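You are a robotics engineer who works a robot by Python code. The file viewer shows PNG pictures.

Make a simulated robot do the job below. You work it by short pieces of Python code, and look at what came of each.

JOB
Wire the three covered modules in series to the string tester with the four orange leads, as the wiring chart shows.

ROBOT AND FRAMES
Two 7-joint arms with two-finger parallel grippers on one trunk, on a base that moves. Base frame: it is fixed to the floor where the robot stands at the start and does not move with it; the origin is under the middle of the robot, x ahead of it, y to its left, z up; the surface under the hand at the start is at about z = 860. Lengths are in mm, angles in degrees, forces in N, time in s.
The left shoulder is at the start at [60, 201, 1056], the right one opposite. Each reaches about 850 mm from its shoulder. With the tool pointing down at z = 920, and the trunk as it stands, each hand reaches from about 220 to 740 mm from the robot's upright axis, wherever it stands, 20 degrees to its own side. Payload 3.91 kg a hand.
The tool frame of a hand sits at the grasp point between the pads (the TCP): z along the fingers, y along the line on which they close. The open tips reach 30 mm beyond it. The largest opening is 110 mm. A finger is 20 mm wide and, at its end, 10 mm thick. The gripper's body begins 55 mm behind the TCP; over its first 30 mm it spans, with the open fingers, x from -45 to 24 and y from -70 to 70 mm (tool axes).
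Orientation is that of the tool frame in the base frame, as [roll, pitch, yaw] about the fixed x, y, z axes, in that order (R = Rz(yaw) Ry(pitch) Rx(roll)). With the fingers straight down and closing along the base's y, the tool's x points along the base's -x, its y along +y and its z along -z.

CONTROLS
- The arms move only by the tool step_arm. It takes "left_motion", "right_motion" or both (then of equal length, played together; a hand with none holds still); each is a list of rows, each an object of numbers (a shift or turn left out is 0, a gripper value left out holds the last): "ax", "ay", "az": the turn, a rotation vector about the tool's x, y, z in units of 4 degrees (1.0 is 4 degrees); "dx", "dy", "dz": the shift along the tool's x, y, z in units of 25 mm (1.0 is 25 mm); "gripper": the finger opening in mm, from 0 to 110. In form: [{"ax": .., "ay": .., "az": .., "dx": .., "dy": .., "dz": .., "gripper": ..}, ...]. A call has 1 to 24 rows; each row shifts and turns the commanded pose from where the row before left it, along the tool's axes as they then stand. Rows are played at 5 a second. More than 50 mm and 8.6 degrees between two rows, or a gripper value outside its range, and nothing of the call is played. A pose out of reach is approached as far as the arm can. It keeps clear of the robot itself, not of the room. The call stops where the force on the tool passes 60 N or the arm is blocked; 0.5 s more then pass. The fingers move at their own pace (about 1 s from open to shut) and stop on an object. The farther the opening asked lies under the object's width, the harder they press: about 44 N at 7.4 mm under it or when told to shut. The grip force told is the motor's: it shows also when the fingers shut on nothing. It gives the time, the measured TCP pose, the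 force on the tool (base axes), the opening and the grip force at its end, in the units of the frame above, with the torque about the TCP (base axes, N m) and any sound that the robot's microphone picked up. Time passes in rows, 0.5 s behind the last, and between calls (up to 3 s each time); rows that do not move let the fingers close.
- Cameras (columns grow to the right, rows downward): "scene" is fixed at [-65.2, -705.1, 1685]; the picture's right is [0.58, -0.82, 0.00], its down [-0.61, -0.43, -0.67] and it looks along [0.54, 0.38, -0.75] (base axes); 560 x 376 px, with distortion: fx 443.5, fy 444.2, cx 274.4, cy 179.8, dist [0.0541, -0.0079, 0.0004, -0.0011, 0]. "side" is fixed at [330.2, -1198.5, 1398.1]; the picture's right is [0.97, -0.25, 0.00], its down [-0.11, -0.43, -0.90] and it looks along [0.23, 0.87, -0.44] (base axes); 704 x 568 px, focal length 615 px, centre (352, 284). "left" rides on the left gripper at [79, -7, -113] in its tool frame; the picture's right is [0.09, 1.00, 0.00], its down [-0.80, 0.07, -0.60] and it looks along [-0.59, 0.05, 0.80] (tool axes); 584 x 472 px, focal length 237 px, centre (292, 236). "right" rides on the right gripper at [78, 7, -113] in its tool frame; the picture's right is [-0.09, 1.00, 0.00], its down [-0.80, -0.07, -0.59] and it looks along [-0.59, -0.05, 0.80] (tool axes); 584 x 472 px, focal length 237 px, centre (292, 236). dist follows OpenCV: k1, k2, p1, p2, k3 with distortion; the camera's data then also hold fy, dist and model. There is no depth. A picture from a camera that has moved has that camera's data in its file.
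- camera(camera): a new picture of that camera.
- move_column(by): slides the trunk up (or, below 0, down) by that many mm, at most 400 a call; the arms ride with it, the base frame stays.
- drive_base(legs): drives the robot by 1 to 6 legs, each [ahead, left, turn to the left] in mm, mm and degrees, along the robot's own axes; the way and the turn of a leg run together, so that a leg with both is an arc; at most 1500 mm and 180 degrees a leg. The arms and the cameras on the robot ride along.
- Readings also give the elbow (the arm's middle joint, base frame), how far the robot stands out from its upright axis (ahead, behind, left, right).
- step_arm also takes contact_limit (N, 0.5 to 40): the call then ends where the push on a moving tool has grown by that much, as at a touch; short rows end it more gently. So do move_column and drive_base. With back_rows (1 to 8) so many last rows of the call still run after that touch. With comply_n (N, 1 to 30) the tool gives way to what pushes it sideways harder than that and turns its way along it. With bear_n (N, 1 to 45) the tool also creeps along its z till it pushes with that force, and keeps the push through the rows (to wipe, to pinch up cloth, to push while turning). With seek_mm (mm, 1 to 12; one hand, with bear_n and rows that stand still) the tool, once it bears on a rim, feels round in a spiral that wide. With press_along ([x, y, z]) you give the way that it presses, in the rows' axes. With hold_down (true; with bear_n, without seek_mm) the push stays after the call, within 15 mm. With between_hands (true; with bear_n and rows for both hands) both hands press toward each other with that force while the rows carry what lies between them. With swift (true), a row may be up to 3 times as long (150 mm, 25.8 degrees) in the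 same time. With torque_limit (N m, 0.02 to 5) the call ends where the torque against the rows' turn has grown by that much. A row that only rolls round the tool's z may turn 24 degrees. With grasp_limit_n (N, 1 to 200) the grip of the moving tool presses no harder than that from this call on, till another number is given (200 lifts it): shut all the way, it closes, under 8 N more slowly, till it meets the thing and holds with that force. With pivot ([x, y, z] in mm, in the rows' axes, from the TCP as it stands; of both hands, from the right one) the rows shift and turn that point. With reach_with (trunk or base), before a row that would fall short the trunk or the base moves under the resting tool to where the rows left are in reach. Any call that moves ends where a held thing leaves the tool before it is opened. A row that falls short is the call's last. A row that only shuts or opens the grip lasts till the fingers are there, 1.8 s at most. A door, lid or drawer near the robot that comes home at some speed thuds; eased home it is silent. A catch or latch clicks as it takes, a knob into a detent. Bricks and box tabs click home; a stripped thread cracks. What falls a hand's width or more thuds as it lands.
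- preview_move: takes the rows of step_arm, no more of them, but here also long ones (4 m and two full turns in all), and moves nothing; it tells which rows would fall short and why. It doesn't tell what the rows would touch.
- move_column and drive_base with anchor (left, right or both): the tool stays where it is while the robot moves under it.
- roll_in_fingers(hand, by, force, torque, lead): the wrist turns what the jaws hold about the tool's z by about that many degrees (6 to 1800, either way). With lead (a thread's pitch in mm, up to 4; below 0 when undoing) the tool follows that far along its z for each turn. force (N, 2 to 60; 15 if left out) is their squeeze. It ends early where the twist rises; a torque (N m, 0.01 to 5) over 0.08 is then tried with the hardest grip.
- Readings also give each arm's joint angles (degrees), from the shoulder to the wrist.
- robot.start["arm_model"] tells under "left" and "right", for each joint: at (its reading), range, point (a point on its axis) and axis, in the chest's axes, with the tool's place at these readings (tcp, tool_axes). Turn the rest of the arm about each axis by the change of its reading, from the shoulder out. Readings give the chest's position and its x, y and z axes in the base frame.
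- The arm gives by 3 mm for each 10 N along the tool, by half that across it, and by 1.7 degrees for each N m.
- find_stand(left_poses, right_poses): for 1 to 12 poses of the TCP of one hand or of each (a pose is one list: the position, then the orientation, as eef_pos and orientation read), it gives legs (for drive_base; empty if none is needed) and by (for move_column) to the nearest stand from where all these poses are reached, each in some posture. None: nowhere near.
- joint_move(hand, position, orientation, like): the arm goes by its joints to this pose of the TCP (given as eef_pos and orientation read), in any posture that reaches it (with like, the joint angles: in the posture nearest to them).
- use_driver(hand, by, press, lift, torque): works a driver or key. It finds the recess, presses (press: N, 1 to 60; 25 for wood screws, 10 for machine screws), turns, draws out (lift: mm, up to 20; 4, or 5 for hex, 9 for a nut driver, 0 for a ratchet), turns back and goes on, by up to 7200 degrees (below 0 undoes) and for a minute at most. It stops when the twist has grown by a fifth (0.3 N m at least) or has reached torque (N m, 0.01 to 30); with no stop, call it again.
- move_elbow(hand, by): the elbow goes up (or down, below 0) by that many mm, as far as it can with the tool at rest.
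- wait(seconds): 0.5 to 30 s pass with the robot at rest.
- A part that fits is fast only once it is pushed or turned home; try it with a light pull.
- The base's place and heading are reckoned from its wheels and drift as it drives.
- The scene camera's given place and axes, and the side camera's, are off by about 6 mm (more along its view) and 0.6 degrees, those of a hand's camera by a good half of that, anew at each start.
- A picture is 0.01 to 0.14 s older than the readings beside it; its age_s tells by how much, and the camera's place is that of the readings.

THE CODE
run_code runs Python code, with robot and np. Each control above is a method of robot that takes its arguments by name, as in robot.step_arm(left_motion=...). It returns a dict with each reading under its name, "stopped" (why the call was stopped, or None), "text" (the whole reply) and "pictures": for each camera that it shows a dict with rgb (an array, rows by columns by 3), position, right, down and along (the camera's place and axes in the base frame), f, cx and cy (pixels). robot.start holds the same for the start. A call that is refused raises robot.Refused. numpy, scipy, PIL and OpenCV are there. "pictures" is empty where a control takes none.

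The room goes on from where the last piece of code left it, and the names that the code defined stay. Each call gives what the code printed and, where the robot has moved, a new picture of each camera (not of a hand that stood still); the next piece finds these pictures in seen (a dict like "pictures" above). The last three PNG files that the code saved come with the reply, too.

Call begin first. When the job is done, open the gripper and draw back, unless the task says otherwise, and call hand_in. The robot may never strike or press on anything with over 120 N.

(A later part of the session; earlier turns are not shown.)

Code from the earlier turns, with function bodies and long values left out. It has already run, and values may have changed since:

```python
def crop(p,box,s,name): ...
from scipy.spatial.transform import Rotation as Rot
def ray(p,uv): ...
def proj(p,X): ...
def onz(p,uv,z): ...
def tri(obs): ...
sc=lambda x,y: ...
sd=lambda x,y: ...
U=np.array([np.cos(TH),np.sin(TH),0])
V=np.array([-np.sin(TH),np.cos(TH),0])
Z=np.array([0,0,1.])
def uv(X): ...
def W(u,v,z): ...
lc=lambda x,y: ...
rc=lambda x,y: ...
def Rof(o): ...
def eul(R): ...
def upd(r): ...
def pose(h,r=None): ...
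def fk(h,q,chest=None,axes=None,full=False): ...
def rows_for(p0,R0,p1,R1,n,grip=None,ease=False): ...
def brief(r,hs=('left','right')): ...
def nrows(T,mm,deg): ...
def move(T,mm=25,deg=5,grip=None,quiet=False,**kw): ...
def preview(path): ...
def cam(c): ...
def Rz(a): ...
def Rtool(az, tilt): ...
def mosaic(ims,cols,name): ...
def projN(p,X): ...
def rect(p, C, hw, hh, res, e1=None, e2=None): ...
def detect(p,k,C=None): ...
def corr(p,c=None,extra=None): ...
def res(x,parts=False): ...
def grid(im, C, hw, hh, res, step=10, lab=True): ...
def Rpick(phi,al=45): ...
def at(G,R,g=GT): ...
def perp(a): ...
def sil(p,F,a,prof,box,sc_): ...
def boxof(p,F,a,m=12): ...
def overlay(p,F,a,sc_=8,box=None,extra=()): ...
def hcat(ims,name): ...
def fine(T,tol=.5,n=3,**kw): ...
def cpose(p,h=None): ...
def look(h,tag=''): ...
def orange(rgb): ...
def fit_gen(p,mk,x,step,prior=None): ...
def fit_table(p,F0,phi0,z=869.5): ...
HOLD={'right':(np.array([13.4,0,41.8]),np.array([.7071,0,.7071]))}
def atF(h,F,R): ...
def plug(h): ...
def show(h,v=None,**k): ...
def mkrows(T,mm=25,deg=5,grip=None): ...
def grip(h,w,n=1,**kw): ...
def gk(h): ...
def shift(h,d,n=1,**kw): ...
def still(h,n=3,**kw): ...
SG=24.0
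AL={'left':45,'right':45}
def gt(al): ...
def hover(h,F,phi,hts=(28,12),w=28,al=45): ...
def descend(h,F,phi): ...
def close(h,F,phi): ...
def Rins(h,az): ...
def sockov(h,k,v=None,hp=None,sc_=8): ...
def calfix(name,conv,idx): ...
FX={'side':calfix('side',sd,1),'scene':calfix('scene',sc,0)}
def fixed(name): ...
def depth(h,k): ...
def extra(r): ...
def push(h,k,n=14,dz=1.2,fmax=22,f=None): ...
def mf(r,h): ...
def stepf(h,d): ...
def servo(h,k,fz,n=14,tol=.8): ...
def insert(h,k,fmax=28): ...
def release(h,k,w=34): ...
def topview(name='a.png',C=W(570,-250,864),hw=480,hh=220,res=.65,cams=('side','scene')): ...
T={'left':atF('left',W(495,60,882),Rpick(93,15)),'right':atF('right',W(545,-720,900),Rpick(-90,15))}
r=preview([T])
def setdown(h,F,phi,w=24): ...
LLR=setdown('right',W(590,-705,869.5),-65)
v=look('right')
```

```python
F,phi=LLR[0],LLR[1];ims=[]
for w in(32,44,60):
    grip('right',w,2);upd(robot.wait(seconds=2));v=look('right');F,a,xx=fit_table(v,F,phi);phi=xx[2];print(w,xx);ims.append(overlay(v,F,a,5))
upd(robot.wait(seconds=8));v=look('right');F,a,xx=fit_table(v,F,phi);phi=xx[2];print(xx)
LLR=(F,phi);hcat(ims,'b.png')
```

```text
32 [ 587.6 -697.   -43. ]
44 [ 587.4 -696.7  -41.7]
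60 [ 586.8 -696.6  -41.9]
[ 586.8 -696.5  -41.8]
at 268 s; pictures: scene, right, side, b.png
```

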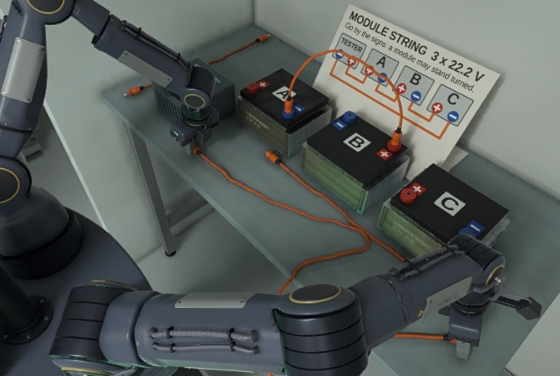

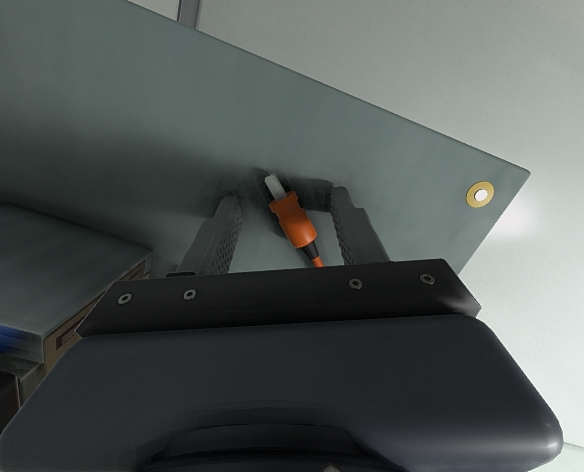

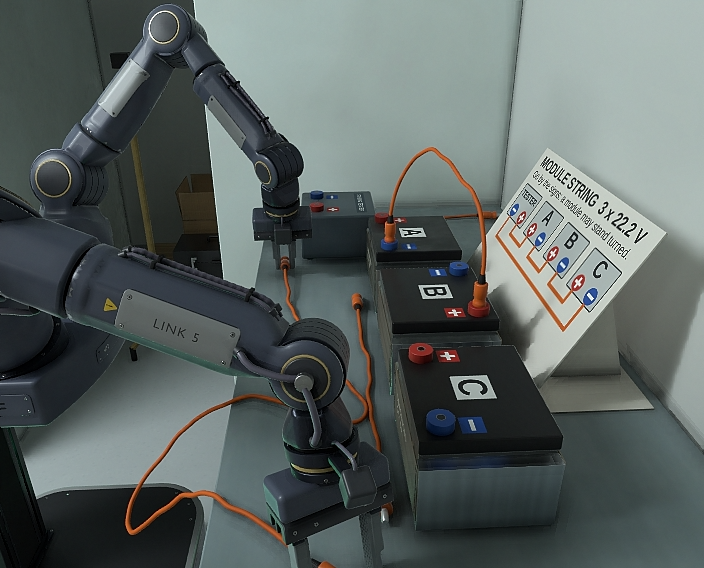

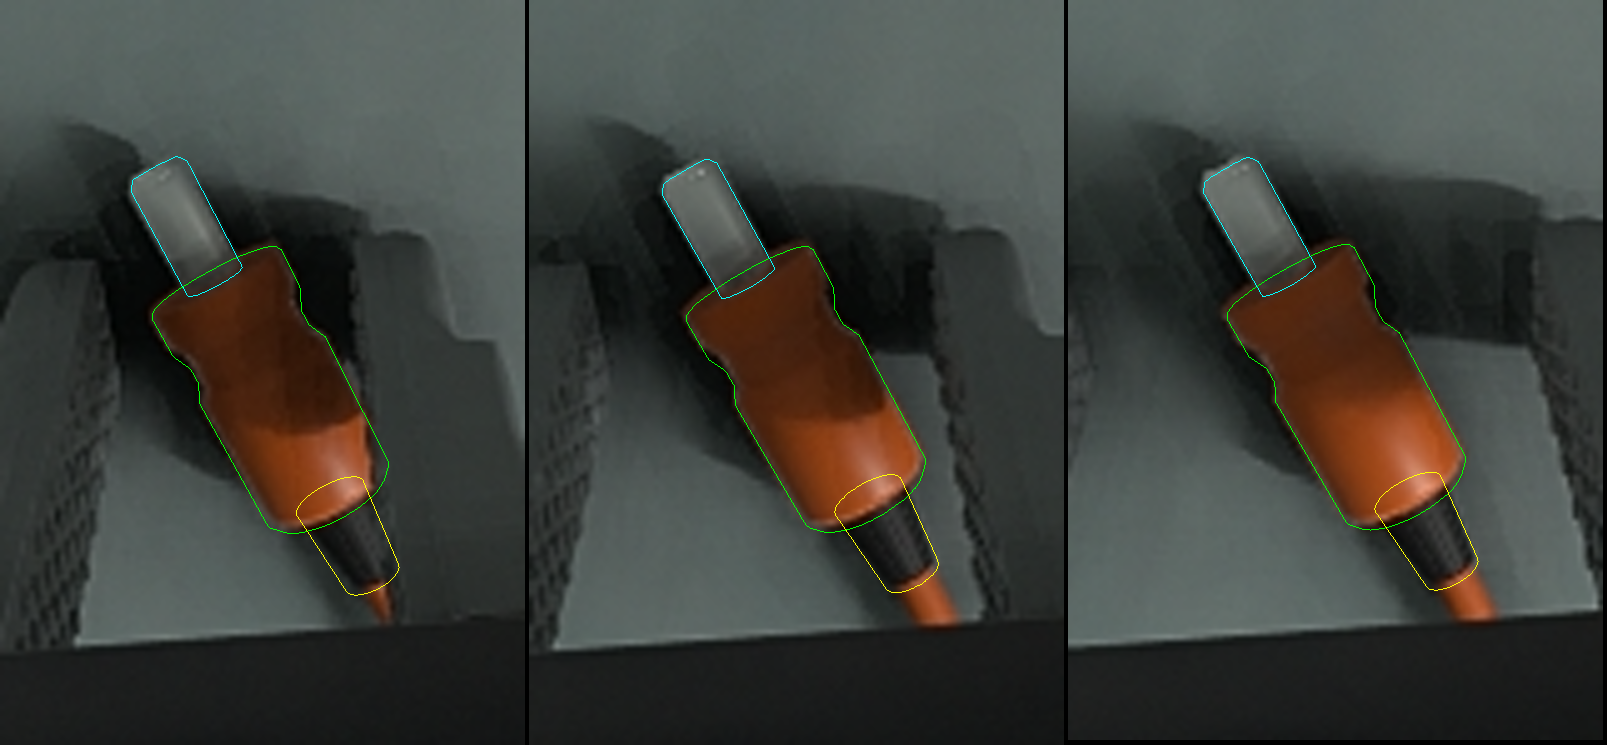

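```python
LLL=setdown('left',W(495,60,869.5),93,w=40)
shift('left',60*Z,n=4)
v=look('right');print('right plug',fit_table(v,*LLR)[2])
shift('right',80*Z,n=5)
move({'left':(W(560,-120,1060),Rtool(-30,5)),'right':(W(560,-520,1060),Rtool(50,5))},mm=25,deg=5)
move({'left':(W(580,-140,1030),Rtool(0,5)),'right':(W(580,-520,1030),Rtool(0,5))},mm=25,deg=5,grip={'left':110,'right':110})
topview(C=W(560,-320,864),hw=480,hh=160,cams=('side','left','right'))
```

```text
left set [495.9  60.1 871. ] lies [495.2  60.6  93.7]
right plug [ 586.4 -697.1  -41.9]
t=279 stopped=None
 l uv=[ 559.3 -120.2 1058.6] F=[-0.   0.2 -0.5] T=[-0.01, -0.01, 0.0] w=39.8 g=0 q=[-24, 42, 8, 71, -24, 74, 7] elb=[294, 71, 1325]
 r uv=[ 559.1 -519.  1058.8] F=[-0.5  0.4  0. ] T=[0.03, -0.01, 0.03] w=60.2 g=0 q=[36, 31, 36, 69, -35, 81, -51] elb=[233, -527, 1297] left joints allow a turn about the tool's z of: [200.0, -210.0] right joints allow a turn about the tool's z of: [240.0, -130.0]
  err l [-0.7 -0.2 -1.4] 0.1 deg
  err r [-0.9  1.  -1.2] 0.6 deg
t=282 stopped=None
 l uv=[ 579.8 -140.  1030.8] F=[-0.1 -0.3  0. ] T=[0.01, 0.01, -0.03] w=109.4 g=0 q=[-28, 48, 2, 66, -22, 72, 37] elb=[311, 39, 1306]
 r uv=[ 580.6 -519.6 1030.3] F=[0.2 0.2 0.4] T=[0.03, -0.03, 0.0] w=109.7 g=0 q=[29, 33, 26, 68, -34, 75, -1] elb=[252, -516, 1289] left joints allow a turn about the tool's z of: [220.0, -170.0] right joints allow a turn about the tool's z of: [190.0, -180.0]
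  err l [-0.2 -0.   0.8] 0.4 deg
  err r [0.6 0.4 0.3] 0.4 deg
at 282 s; pictures: scene, right, left, side, a.png
```

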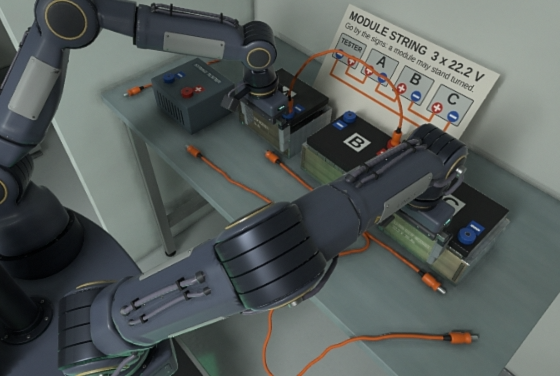

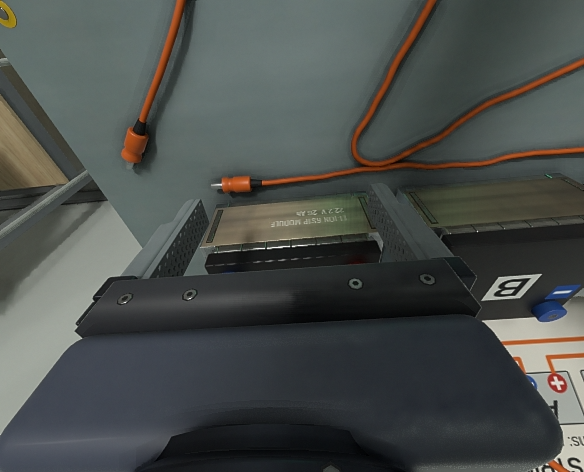

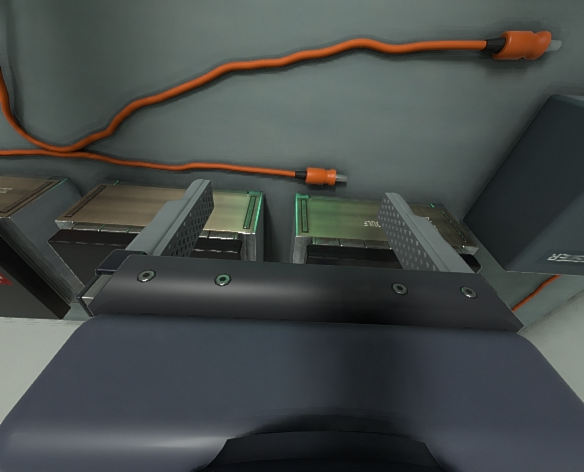

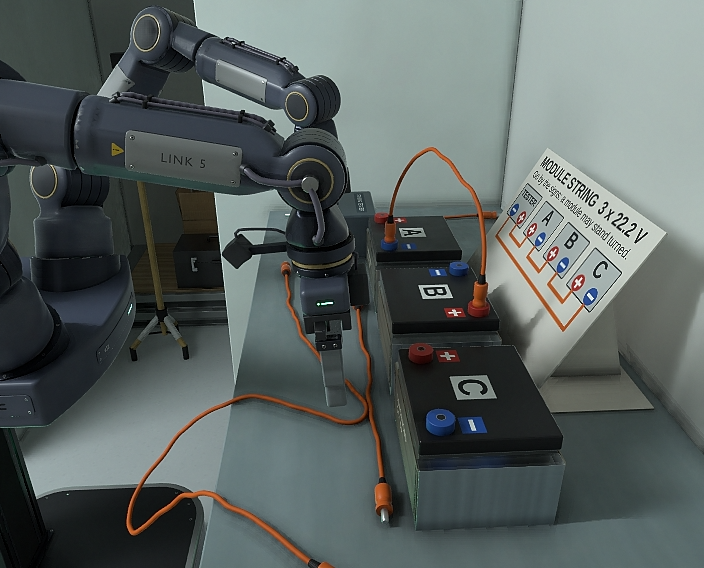

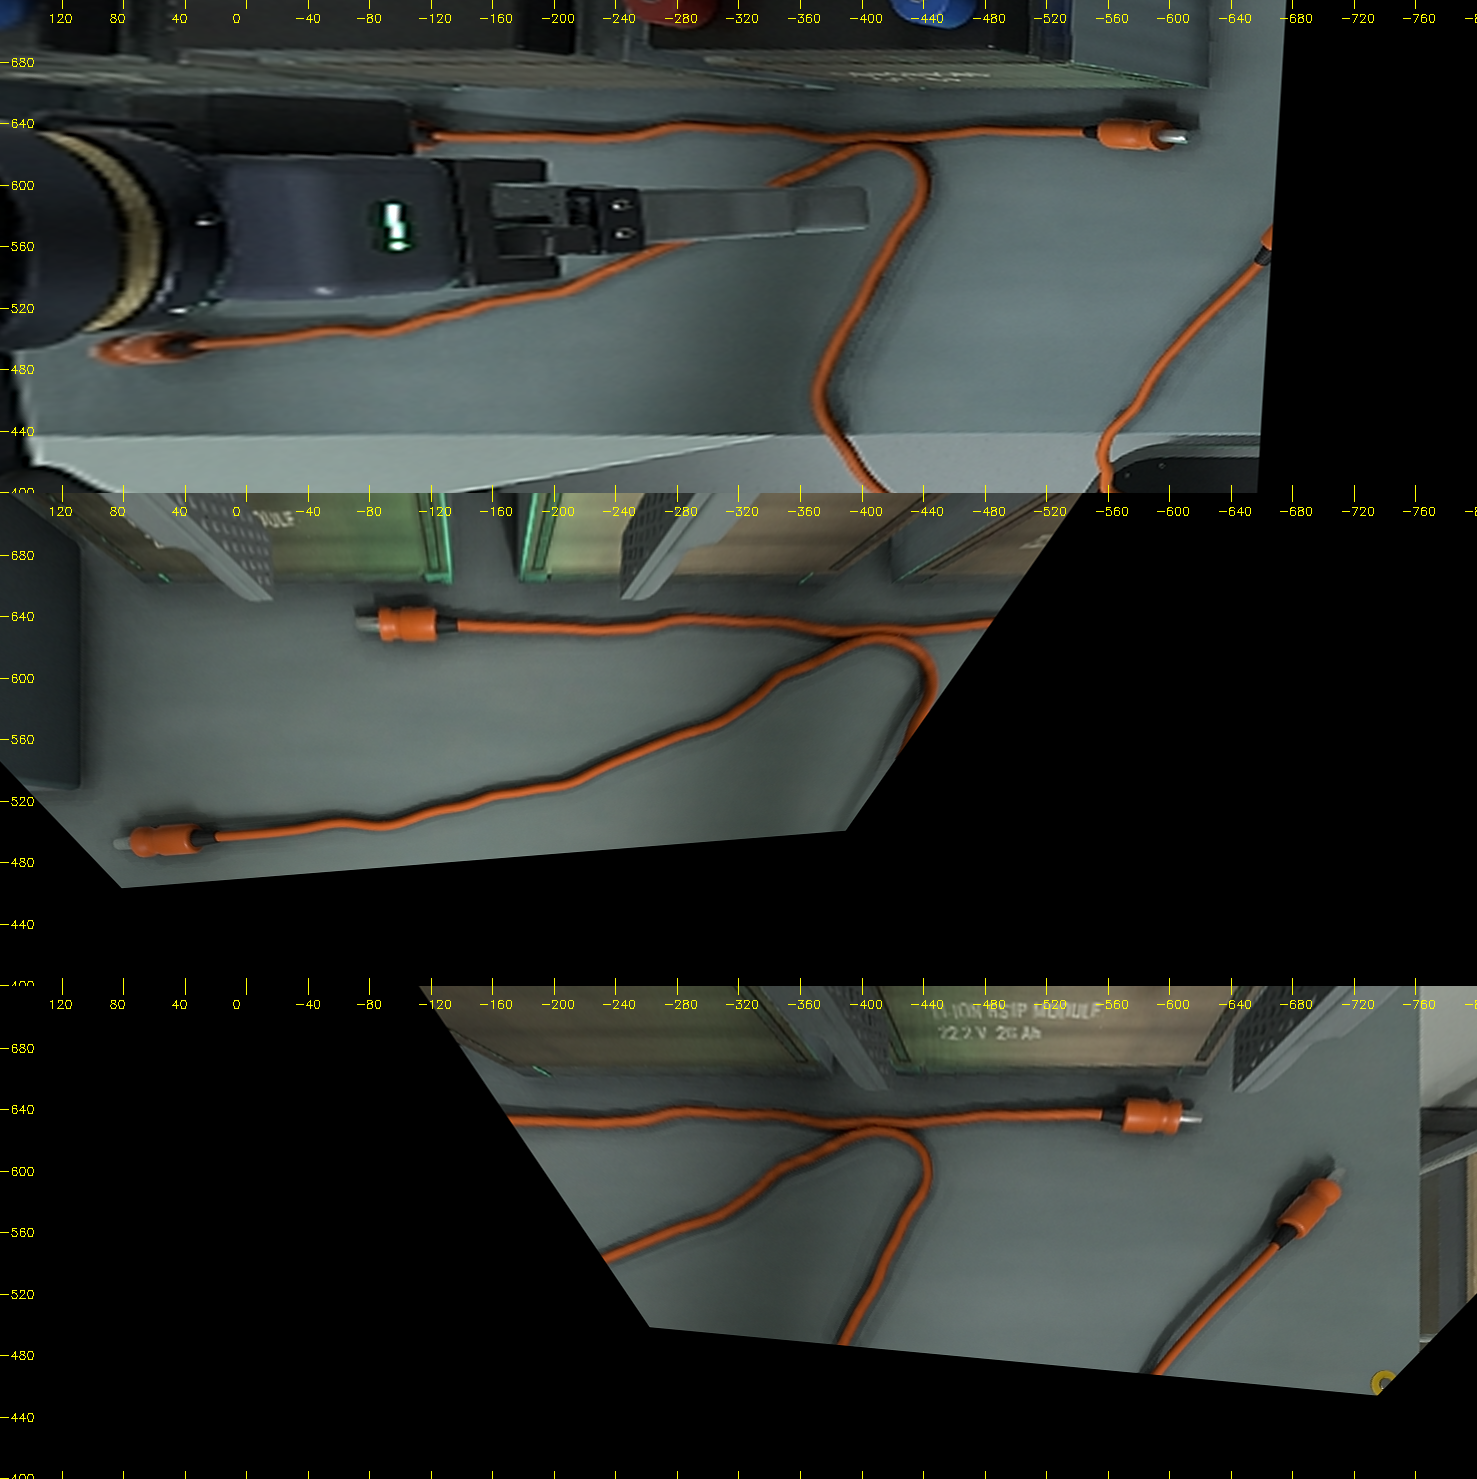

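```python
def Rlean(phi,be): return Rot.from_rotvec(-np.radians(be)*V).as_matrix()@Rpick(phi,0)
def dirv(phi): return np.cos(np.radians(phi))*U+np.sin(np.radians(phi))*V
GL=np.array([0,0,27.3]);BE=17
L2={'left':(W(633,-88,869.5),89),'right':(W(635,-604,869.5),-92)}
def leanT(h,back):
    F,phi=L2[h];R=Rlean(phi,BE);return at(F-22*dirv(phi)-back*R[:,2],R,GL)
T1={'left':(W(570,-110,1010),Rtool(-80,0)),'right':(W(570,-560,1010),Rtool(80,0))}
T2={h:leanT(h,75) for h in L2};T3={h:leanT(h,0) for h in L2}
r=preview([T1,T2,T3])
if 'short' not in r['text']:
    move(T1,mm=25,deg=5,grip={'left':40,'right':40});move(T2,mm=15,deg=4)
    ims=[]
    for h in L2:
        v=look(h);F,a,xx=fit_table(v,*L2[h]);L2[h]=(F,xx[2]);print(h,xx);ims.append(overlay(v,F,a,6))
    move({h:leanT(h,24) for h in L2},mm=10,grip={'left':24.5,'right':24.5},contact_limit=5)
    for h in L2:
        v=look(h);F,a,xx=fit_table(v,*L2[h]);L2[h]=(F,xx[2]);print(h,xx);ims.append(overlay(v,F,a,6))
    hcat(ims,'c.png')
```

```text
every row is in reach
t=285 stopped=None
 l uv=[ 570.8 -110.  1011.8] F=[ 0.7  0.1 -0.3] T=[-0.02, -0.01, 0.0] w=40.0 g=0 q=[-16, 48, 18, 70, -32, 76, -40] elb=[334, 89, 1293]
 r uv=[ 570.9 -561.3 1009.5] F=[-0.5 -0.2 -0.1] T=[0.03, 0.0, -0.03] w=40.5 g=0 q=[38, 39, 38, 64, -43, 82, -83] elb=[257, -546, 1260] left joints allow a turn about the tool's z of: [140.0, -260.0] right joints allow a turn about the tool's z of: [270.0, -90.0]
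  err l [ 0.8 -0.   1.8] 0.3 deg
  err r [ 0.9 -1.3 -0.5] 0.2 deg
t=287 stopped=None
 l uv=[ 601.6 -109.6  965.9] F=[ 0.1 -0.3  0. ] T=[0.01, -0.02, 0.02] w=40.0 g=0 q=[-16, 48, 14, 80, -46, 54, -41] elb=[328, 83, 1292]
 r uv=[ 603.1 -581.3  968.3] F=[ 0.  -0.2  0. ] T=[0.01, -0.01, 0.01] w=40.5 g=0 q=[47, 40, 41, 72, -45, 58, -91] elb=[241, -565, 1246] left joints allow a turn about the tool's z of: [140.0, -280.0] right joints allow a turn about the tool's z of: [320.0, -90.0]
  err l [-1.1  0.4 -1.4] 0.2 deg
  err r [-2.8  0.7  1. ] 0.3 deg
left [632.6 -90.4  89.1]
right [ 631.4 -602.   -92.7]
t=290 stopped=None
 l uv=[ 617.1 -111.   918.3] F=[-0.1  0.4 -0.5] T=[0.01, -0.03, 0.03] w=24.9 g=0 q=[-15, 54, 12, 78, -47, 49, -40] elb=[352, 73, 1267]
 r uv=[ 618.7 -581.   918.1] F=[0.4 0.6 0. ] T=[-0.01, 0.02, -0.03] w=24.7 g=0 q=[46, 46, 39, 71, -49, 54, -88] elb=[260, -577, 1215] left joints allow a turn about the tool's z of: [140.0, -280.0] right joints allow a turn about the tool's z of: [310.0, -90.0]
  err l [-0.1  1.4 -0.3] 0.3 deg
  err r [ 1.3 -0.9 -0.5] 0.4 deg
left [632.3 -90.1  89.1]
right [ 631.4 -602.8  -92.1]
at 290 s; pictures: scene, right, left, side, c.png
```

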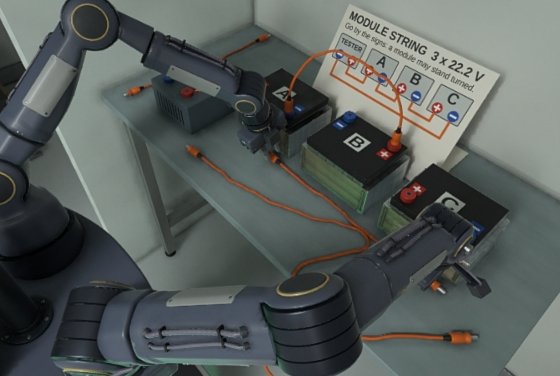

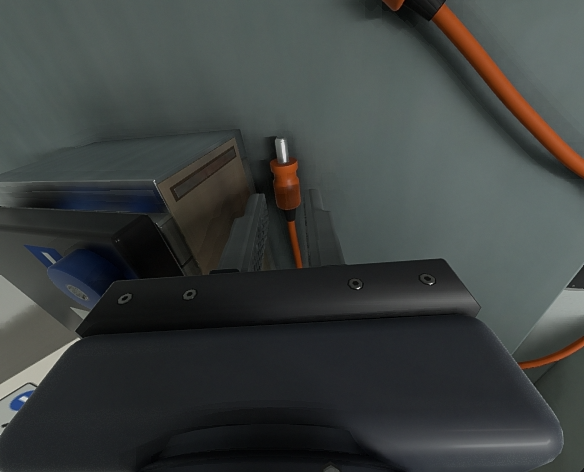

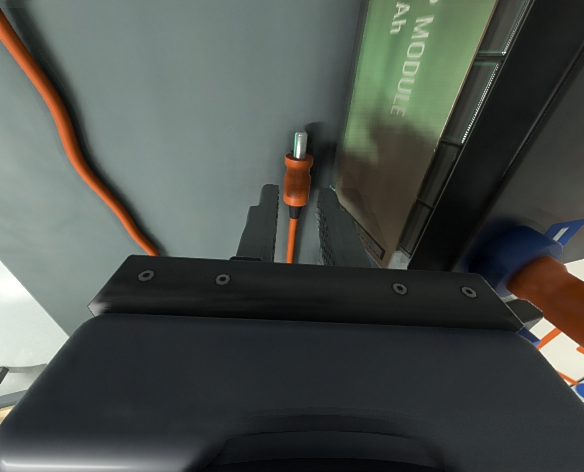

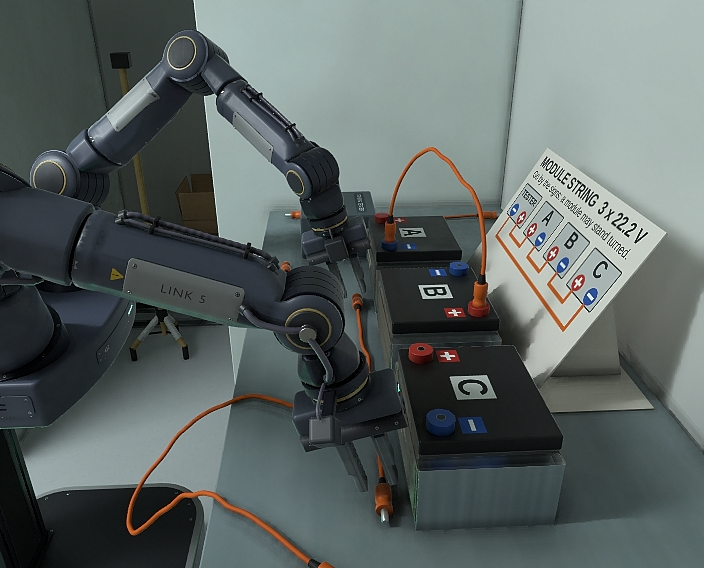

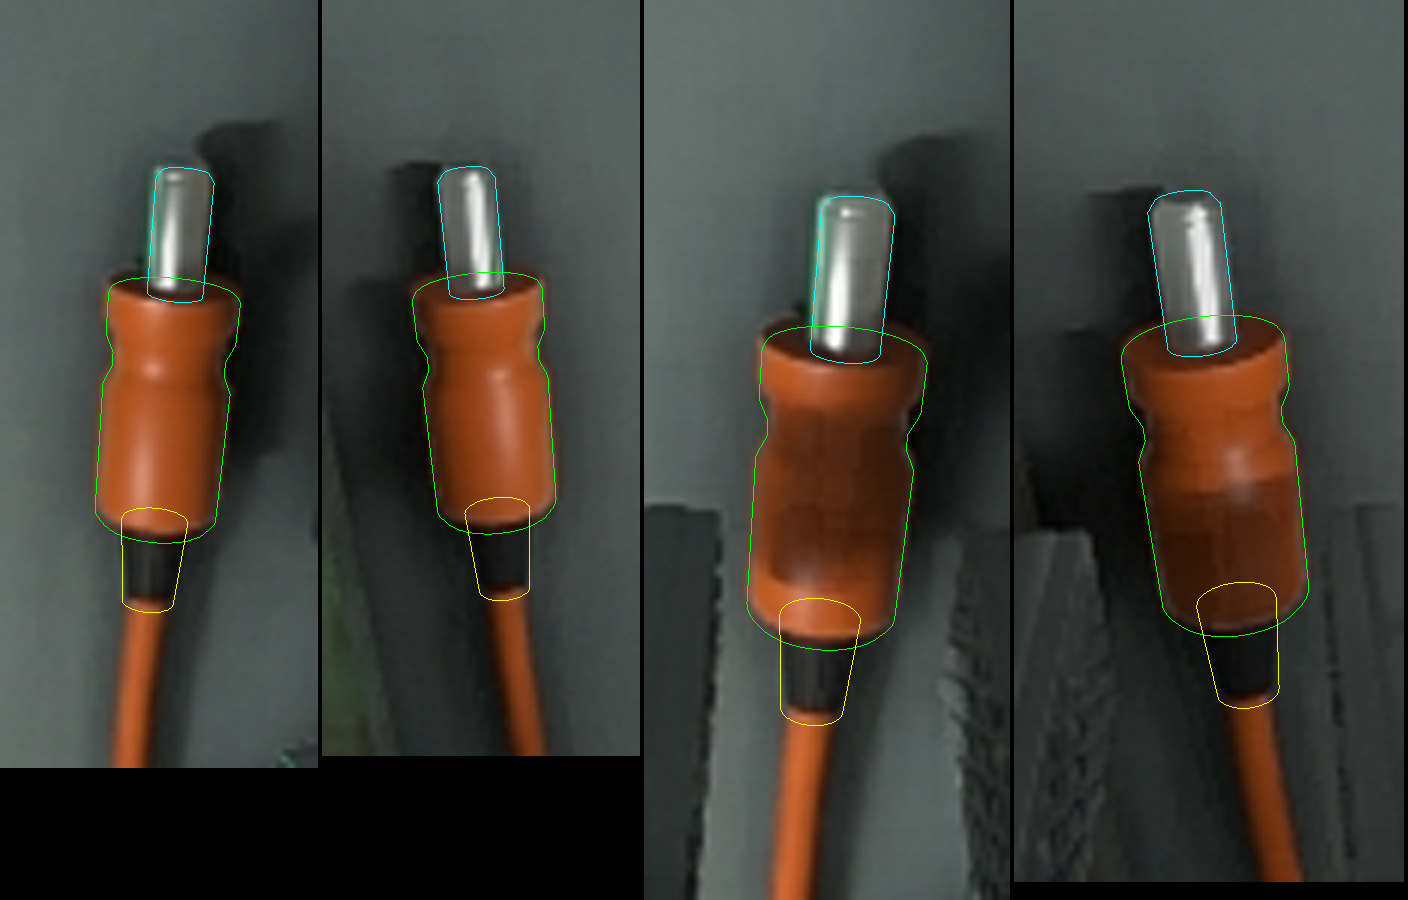

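```python
ims=[]
for h in L2:
    move({h:leanT(h,10)},mm=5,contact_limit=4,quiet=True)
    v=look(h);F,a,xx=fit_table(v,*L2[h]);L2[h]=(F,xx[2])
    r=move({h:leanT(h,0)},mm=1.5,contact_limit=4,quiet=True)
    v=look(h);F,a,xx=fit_table(v,*L2[h]);L2[h]=(F,xx[2]);p,R=pose(h)
    print(h,xx,'G tool',R.T@(F-22*a-p),'low corner',min((p+R@[0,s*22.3,30])[2] for s in(-1,1)),'F',uv(mf(still(h,3),h)));ims.append(overlay(v,F,a,6))
hcat(ims,'c.png')
```

```text
left [632.7 -89.8  89.3] G tool [ 1.2 -0.1 26.4] low corner 859.5465539369661 F [-0.2 -0.1  0.6]
right [ 632.9 -602.2  -92.5] G tool [-0.5 -0.2 28.1] low corner 861.1291906837149 F [-0.3  0.2  0.5]
at 297 s; pictures: scene, right, left, side, c.png
```

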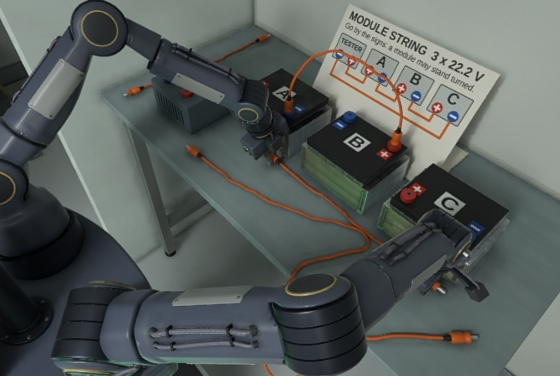

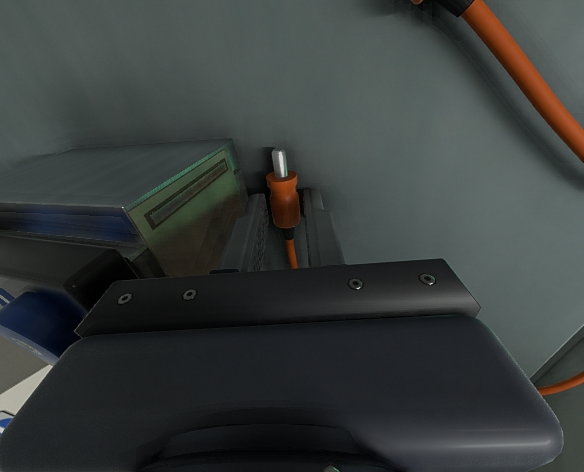

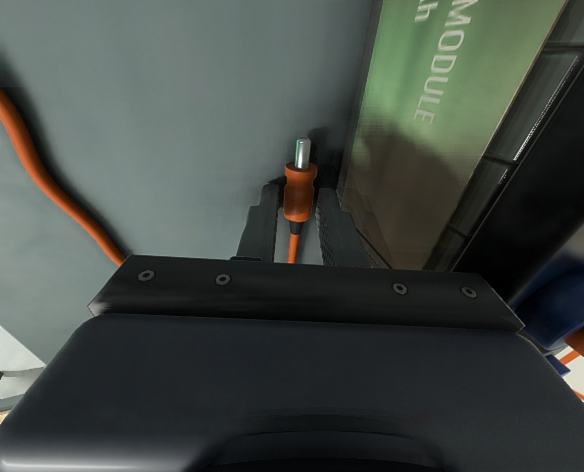

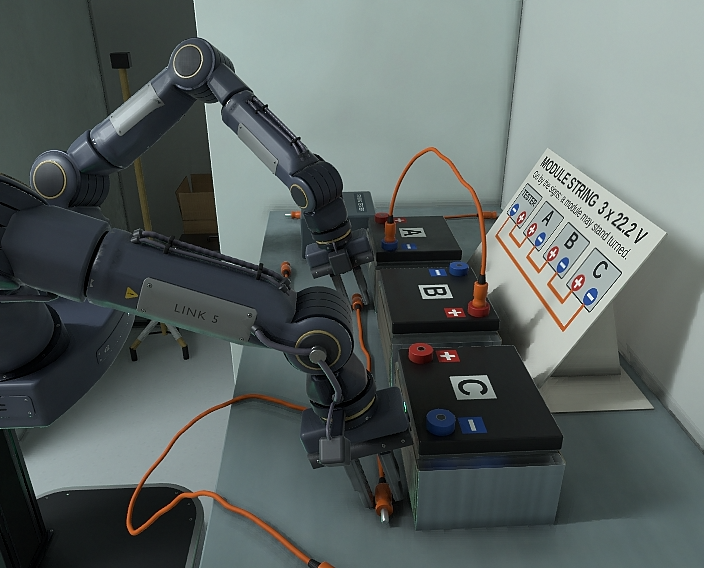

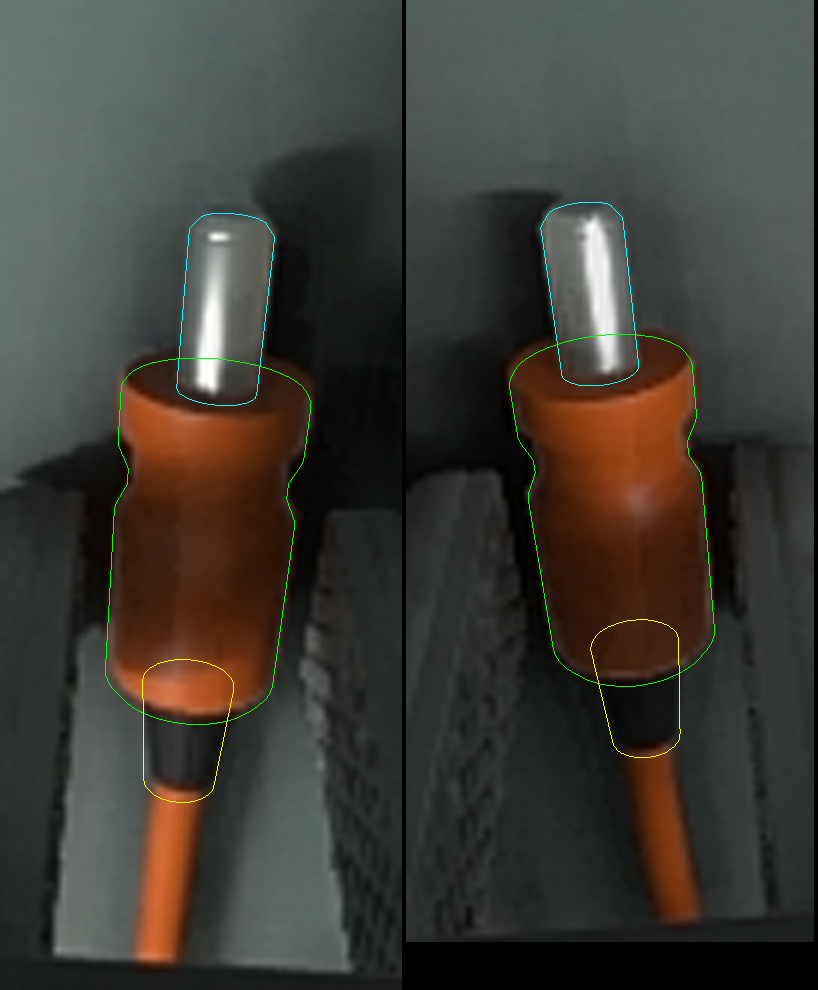

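```python
ims=[]
for h in L2:
    for i in range(4):
        r,f=stepf(h,0.7*pose(h)[1][:,2]);print(h,i,uv(f))
        if np.linalg.norm(f)>1.5: break
    v=look(h);F,a,xx=fit_table(v,*L2[h]);p,R=pose(h);Ft=R.T@(F-p);Ft[1]=0;HOLD[h]=(Ft,np.array([1.,0,0]));print(Ft)
    grip(h,0,3);r=still(h,3);print(r[h+'_gripper_width'],r[h+'_gripper_force'],uv(mf(r,h)))
move({h:(pose(h)[0]-12*pose(h)[1][:,2],pose(h)[1]) for h in L2},mm=4)
hcat([show(h,sc_=6) for h in L2],'c.png')
```

```text
left 0 [ 0.5 -0.4  1.3]
left 1 [-1.9 -1.1  2.2]
[22.9  0.  26.6]
16.8 44.1 [0.3 0.5 2.4]
right 0 [-0.9 -0.4  2.5]
[22.5  0.  26.4]
16.9 44.1 [-0.   0.5  2.5]
t=304 stopped=None
 l uv=[ 620.8 -113.7  905.1] F=[-0.3  0.3 -0.8] T=[0.04, -0.01, -0.02] w=16.8 g=44 q=[-15, 56, 11, 78, -48, 48, -39] elb=[359, 67, 1260]
 r uv=[ 623.6 -581.2  906.7] F=[-0.   0.5 -0.2] T=[0.0, 0.02, 0.02] w=16.9 g=44 q=[45, 47, 38, 70, -49, 53, -89] elb=[267, -574, 1211] left joints allow a turn about the tool's z of: [140.0, -270.0] right joints allow a turn about the tool's z of: [310.0, -90.0]
  err l [-0.  -0.8 -1. ] 0.1 deg
  err r [ 0.8 -1.4  0.1] 0.1 deg
at 305 s; pictures: scene, right, left, side, c.png
```

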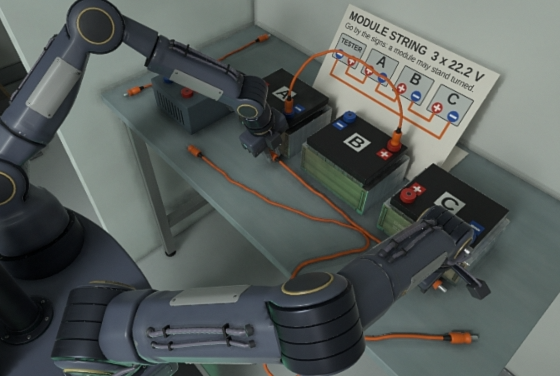

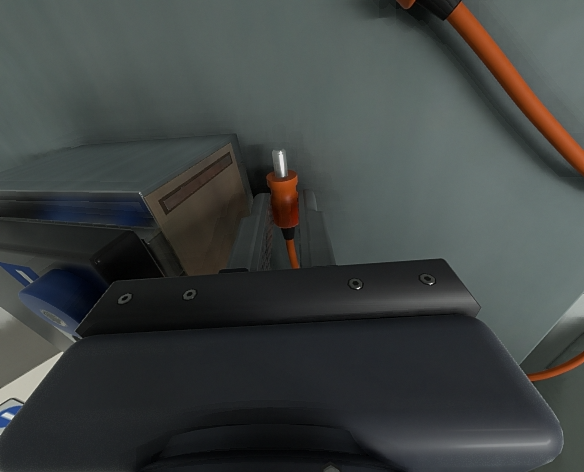

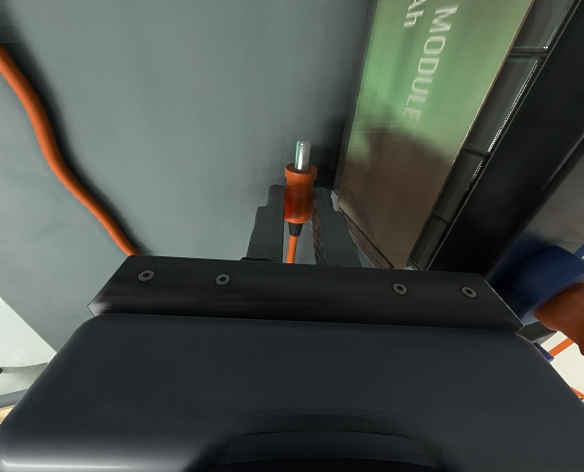

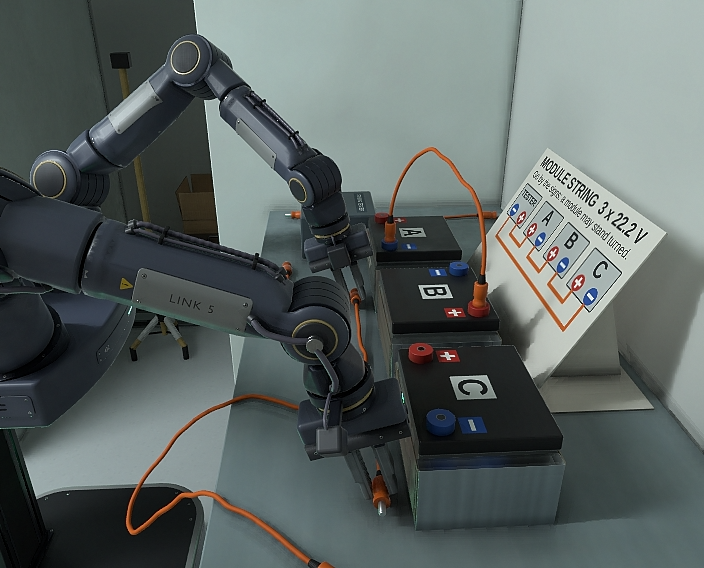

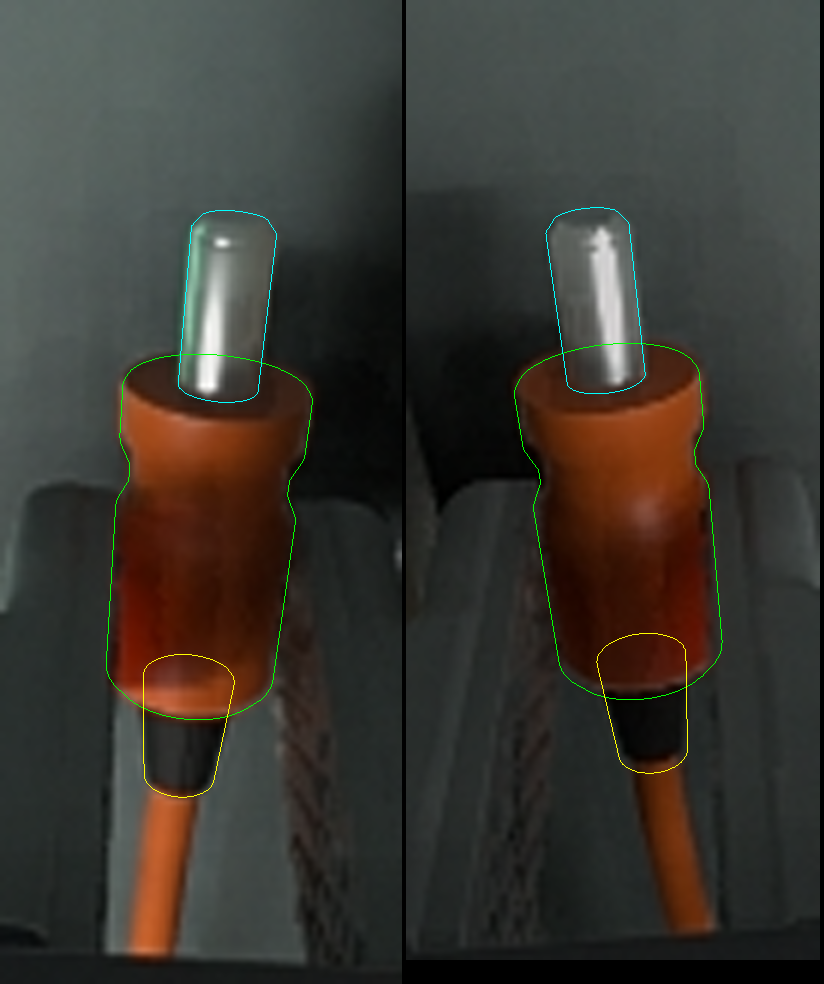

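```python
FLn,FRn=plug('left')[0],plug('right')[0];print(uv(FLn),uv(FRn))
move({h:(pose(h)[0]+50*Z-8*U,pose(h)[1]) for h in L2},mm=8,contact_limit=6)
vL,vR=uv(FLn)[1]-1,uv(FRn)[1]+1
move({'left':atF('left',W(578,vL,930),Rpick(90,0)),'right':atF('right',W(578,vR,930),Rpick(-90,0))},mm=8,deg=3)
move({'left':atF('left',W(578,vL,876),Rpick(90,0)),'right':atF('right',W(578,vR,876),Rpick(-90,0))},mm=8,deg=3,contact_limit=5)
h='right';look(h);dz=plug(h)[0][2]-869.8
shift(h,-dz*Z,n=4,contact_limit=3);grip(h,34,2);v=look(h);F,a,xx=fit_table(v,plug(h)[0],-90);print(xx);FR,phiR=F,xx[2]
shift(h,30*Z,n=3)
topview(C=W(560,-320,864),hw=480,hh=160,cams=('side','scene'))
```

```text
[629.1 -90.6 879.3] [ 629.1 -602.8  881. ]
t=307 stopped=None
 l uv=[ 614.1 -113.7  955.9] F=[-0.1 -0.7 -0.9] T=[-0.01, -0.01, 0.0] w=16.8 g=44 q=[-16, 50, 13, 78, -45, 53, -41] elb=[338, 73, 1283]
 r uv=[ 613.5 -582.   956.8] F=[ 0.3 -0.6 -0.7] T=[0.01, 0.04, 0.01] w=16.9 g=44 q=[45, 42, 39, 70, -46, 58, -90] elb=[249, -568, 1235] left joints allow a turn about the tool's z of: [140.0, -270.0] right joints allow a turn about the tool's z of: [310.0, -90.0]
  err l [ 0.9 -0.3  1.1] 0.2 deg
  err r [-0.8 -1.7  0.3] 0.0 deg
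t=309 stopped=None
 l uv=[ 576.  -114.3  955.3] F=[-0.1 -0.6 -0.2] T=[-0.01, -0.02, -0.01] w=16.8 g=44 q=[-12, 54, 20, 71, -36, 71, -48] elb=[354, 86, 1267]
 r uv=[ 579.  -578.9  955.3] F=[-0.2  0.2  0.3] T=[0.01, 0.05, 0.02] w=16.9 g=44 q=[40, 45, 36, 62, -45, 78, -94] elb=[272, -559, 1230] left joints allow a turn about the tool's z of: [130.0, -270.0] right joints allow a turn about the tool's z of: [310.0, -80.0]
  err l [-2.   0.2 -1.3] 0.2 deg
  err r [ 1.   0.3 -1.1] 0.3 deg
t=311 stopped=None
 l uv=[ 579.7 -112.9  903.1] F=[0.7 0.1 0.3] T=[-0.02, 0.0, 0.0] w=16.8 g=44 q=[-12, 58, 17, 73, -38, 64, -47] elb=[372, 78, 1244]
 r uv=[ 579.5 -579.6  902.1] F=[-0.3 -0.7  0.1] T=[0.0, 0.02, 0.01] w=16.9 g=45 q=[42, 49, 36, 66, -48, 71, -92] elb=[283, -568, 1206] left joints allow a turn about the tool's z of: [140.0, -270.0] right joints allow a turn about the tool's z of: [310.0, -80.0]
  err l [1.7 1.6 0.5] 0.3 deg
  err r [ 1.5 -0.4 -0.3] 0.2 deg
[ 578.  -601.9  -88.8]
at 315 s; pictures: scene, right, left, side, a.png
```

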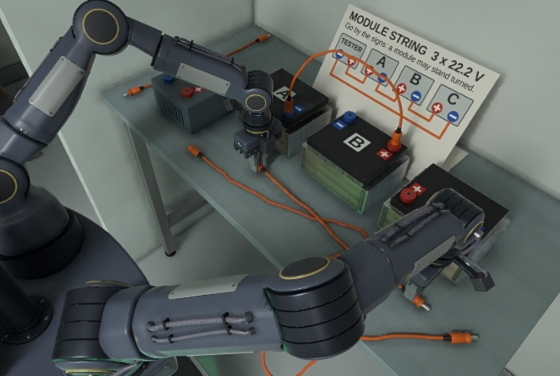

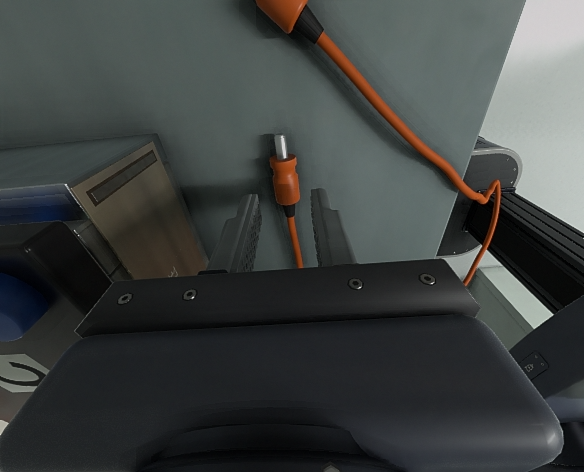

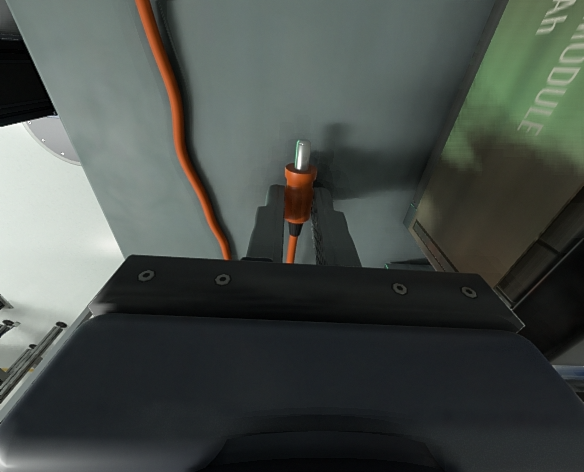

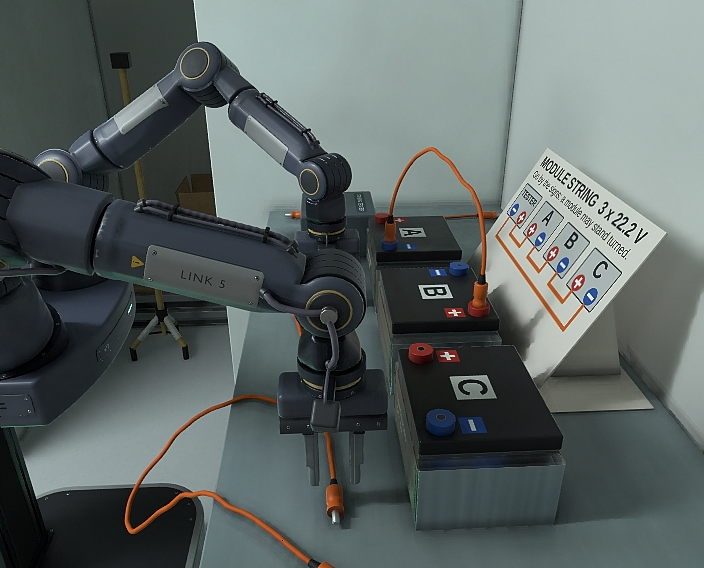

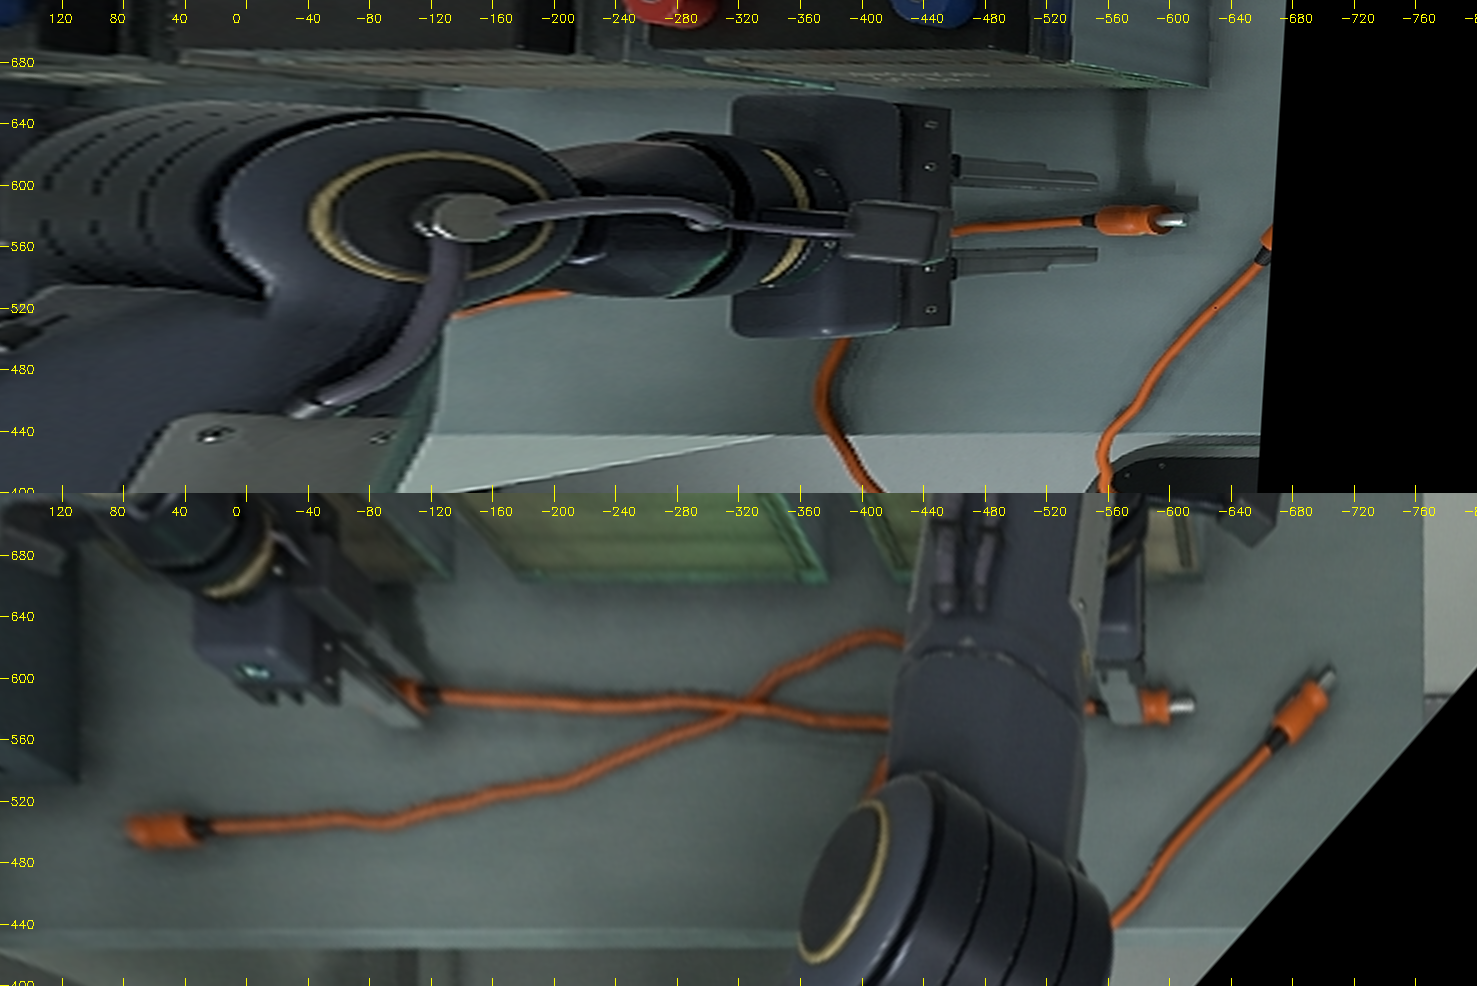

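```python
T={'right':at(FR-SG*dirv(phiR)+35*Z,Rpick(phiR,45),gt(45))}
r=preview([T,{'right':at(FR-SG*dirv(phiR),Rpick(phiR,45),gt(45))}])
if 'short' not in r['text']:
    move(T,mm=12,deg=4)
    FR,phiR,i1=hover('right',FR,phiR,hts=(26,12),w=28,al=45)
    FR,phiR,i2=descend('right',FR,phiR)
    hcat([i1,i2],'c.png')
```

```text
every row is in reach
t=318 stopped=None
 r uv=[ 577.1 -563.2  927.1] F=[-0.4  0.   0.2] T=[-0.02, -0.01, -0.05] w=33.7 g=0 q=[19, 47, 16, 82, -84, 75, -56] elb=[324, -485, 1247] right joints allow a turn about the tool's z of: [230.0, -110.0]
  err r [-0.1  0.6  3.2] 0.4 deg
 hover 26 [ 579.2 -603.4  -89. ]
 hover 12 [ 578.3 -602.4  -89. ]
t=319 stopped=None
 r uv=[ 577.4 -563.5  899.9] F=[0.2 0.  0.7] T=[-0.02, 0.0, -0.01] w=27.9 g=0 q=[19, 50, 14, 82, -86, 74, -54] elb=[331, -485, 1235] right joints allow a turn about the tool's z of: [230.0, -110.0]
 stop None F [ 0.4  0.2 -0.5]
[ 578.7 -603.1  -89.3] G tool [-3.4  0.5 23. ] want [-3.7  0.  23.7] a [0.709, 0.013, 0.705] corner [ 578.9 -579.3  859.8]
at 321 s; pictures: scene, right, side, c.png
```

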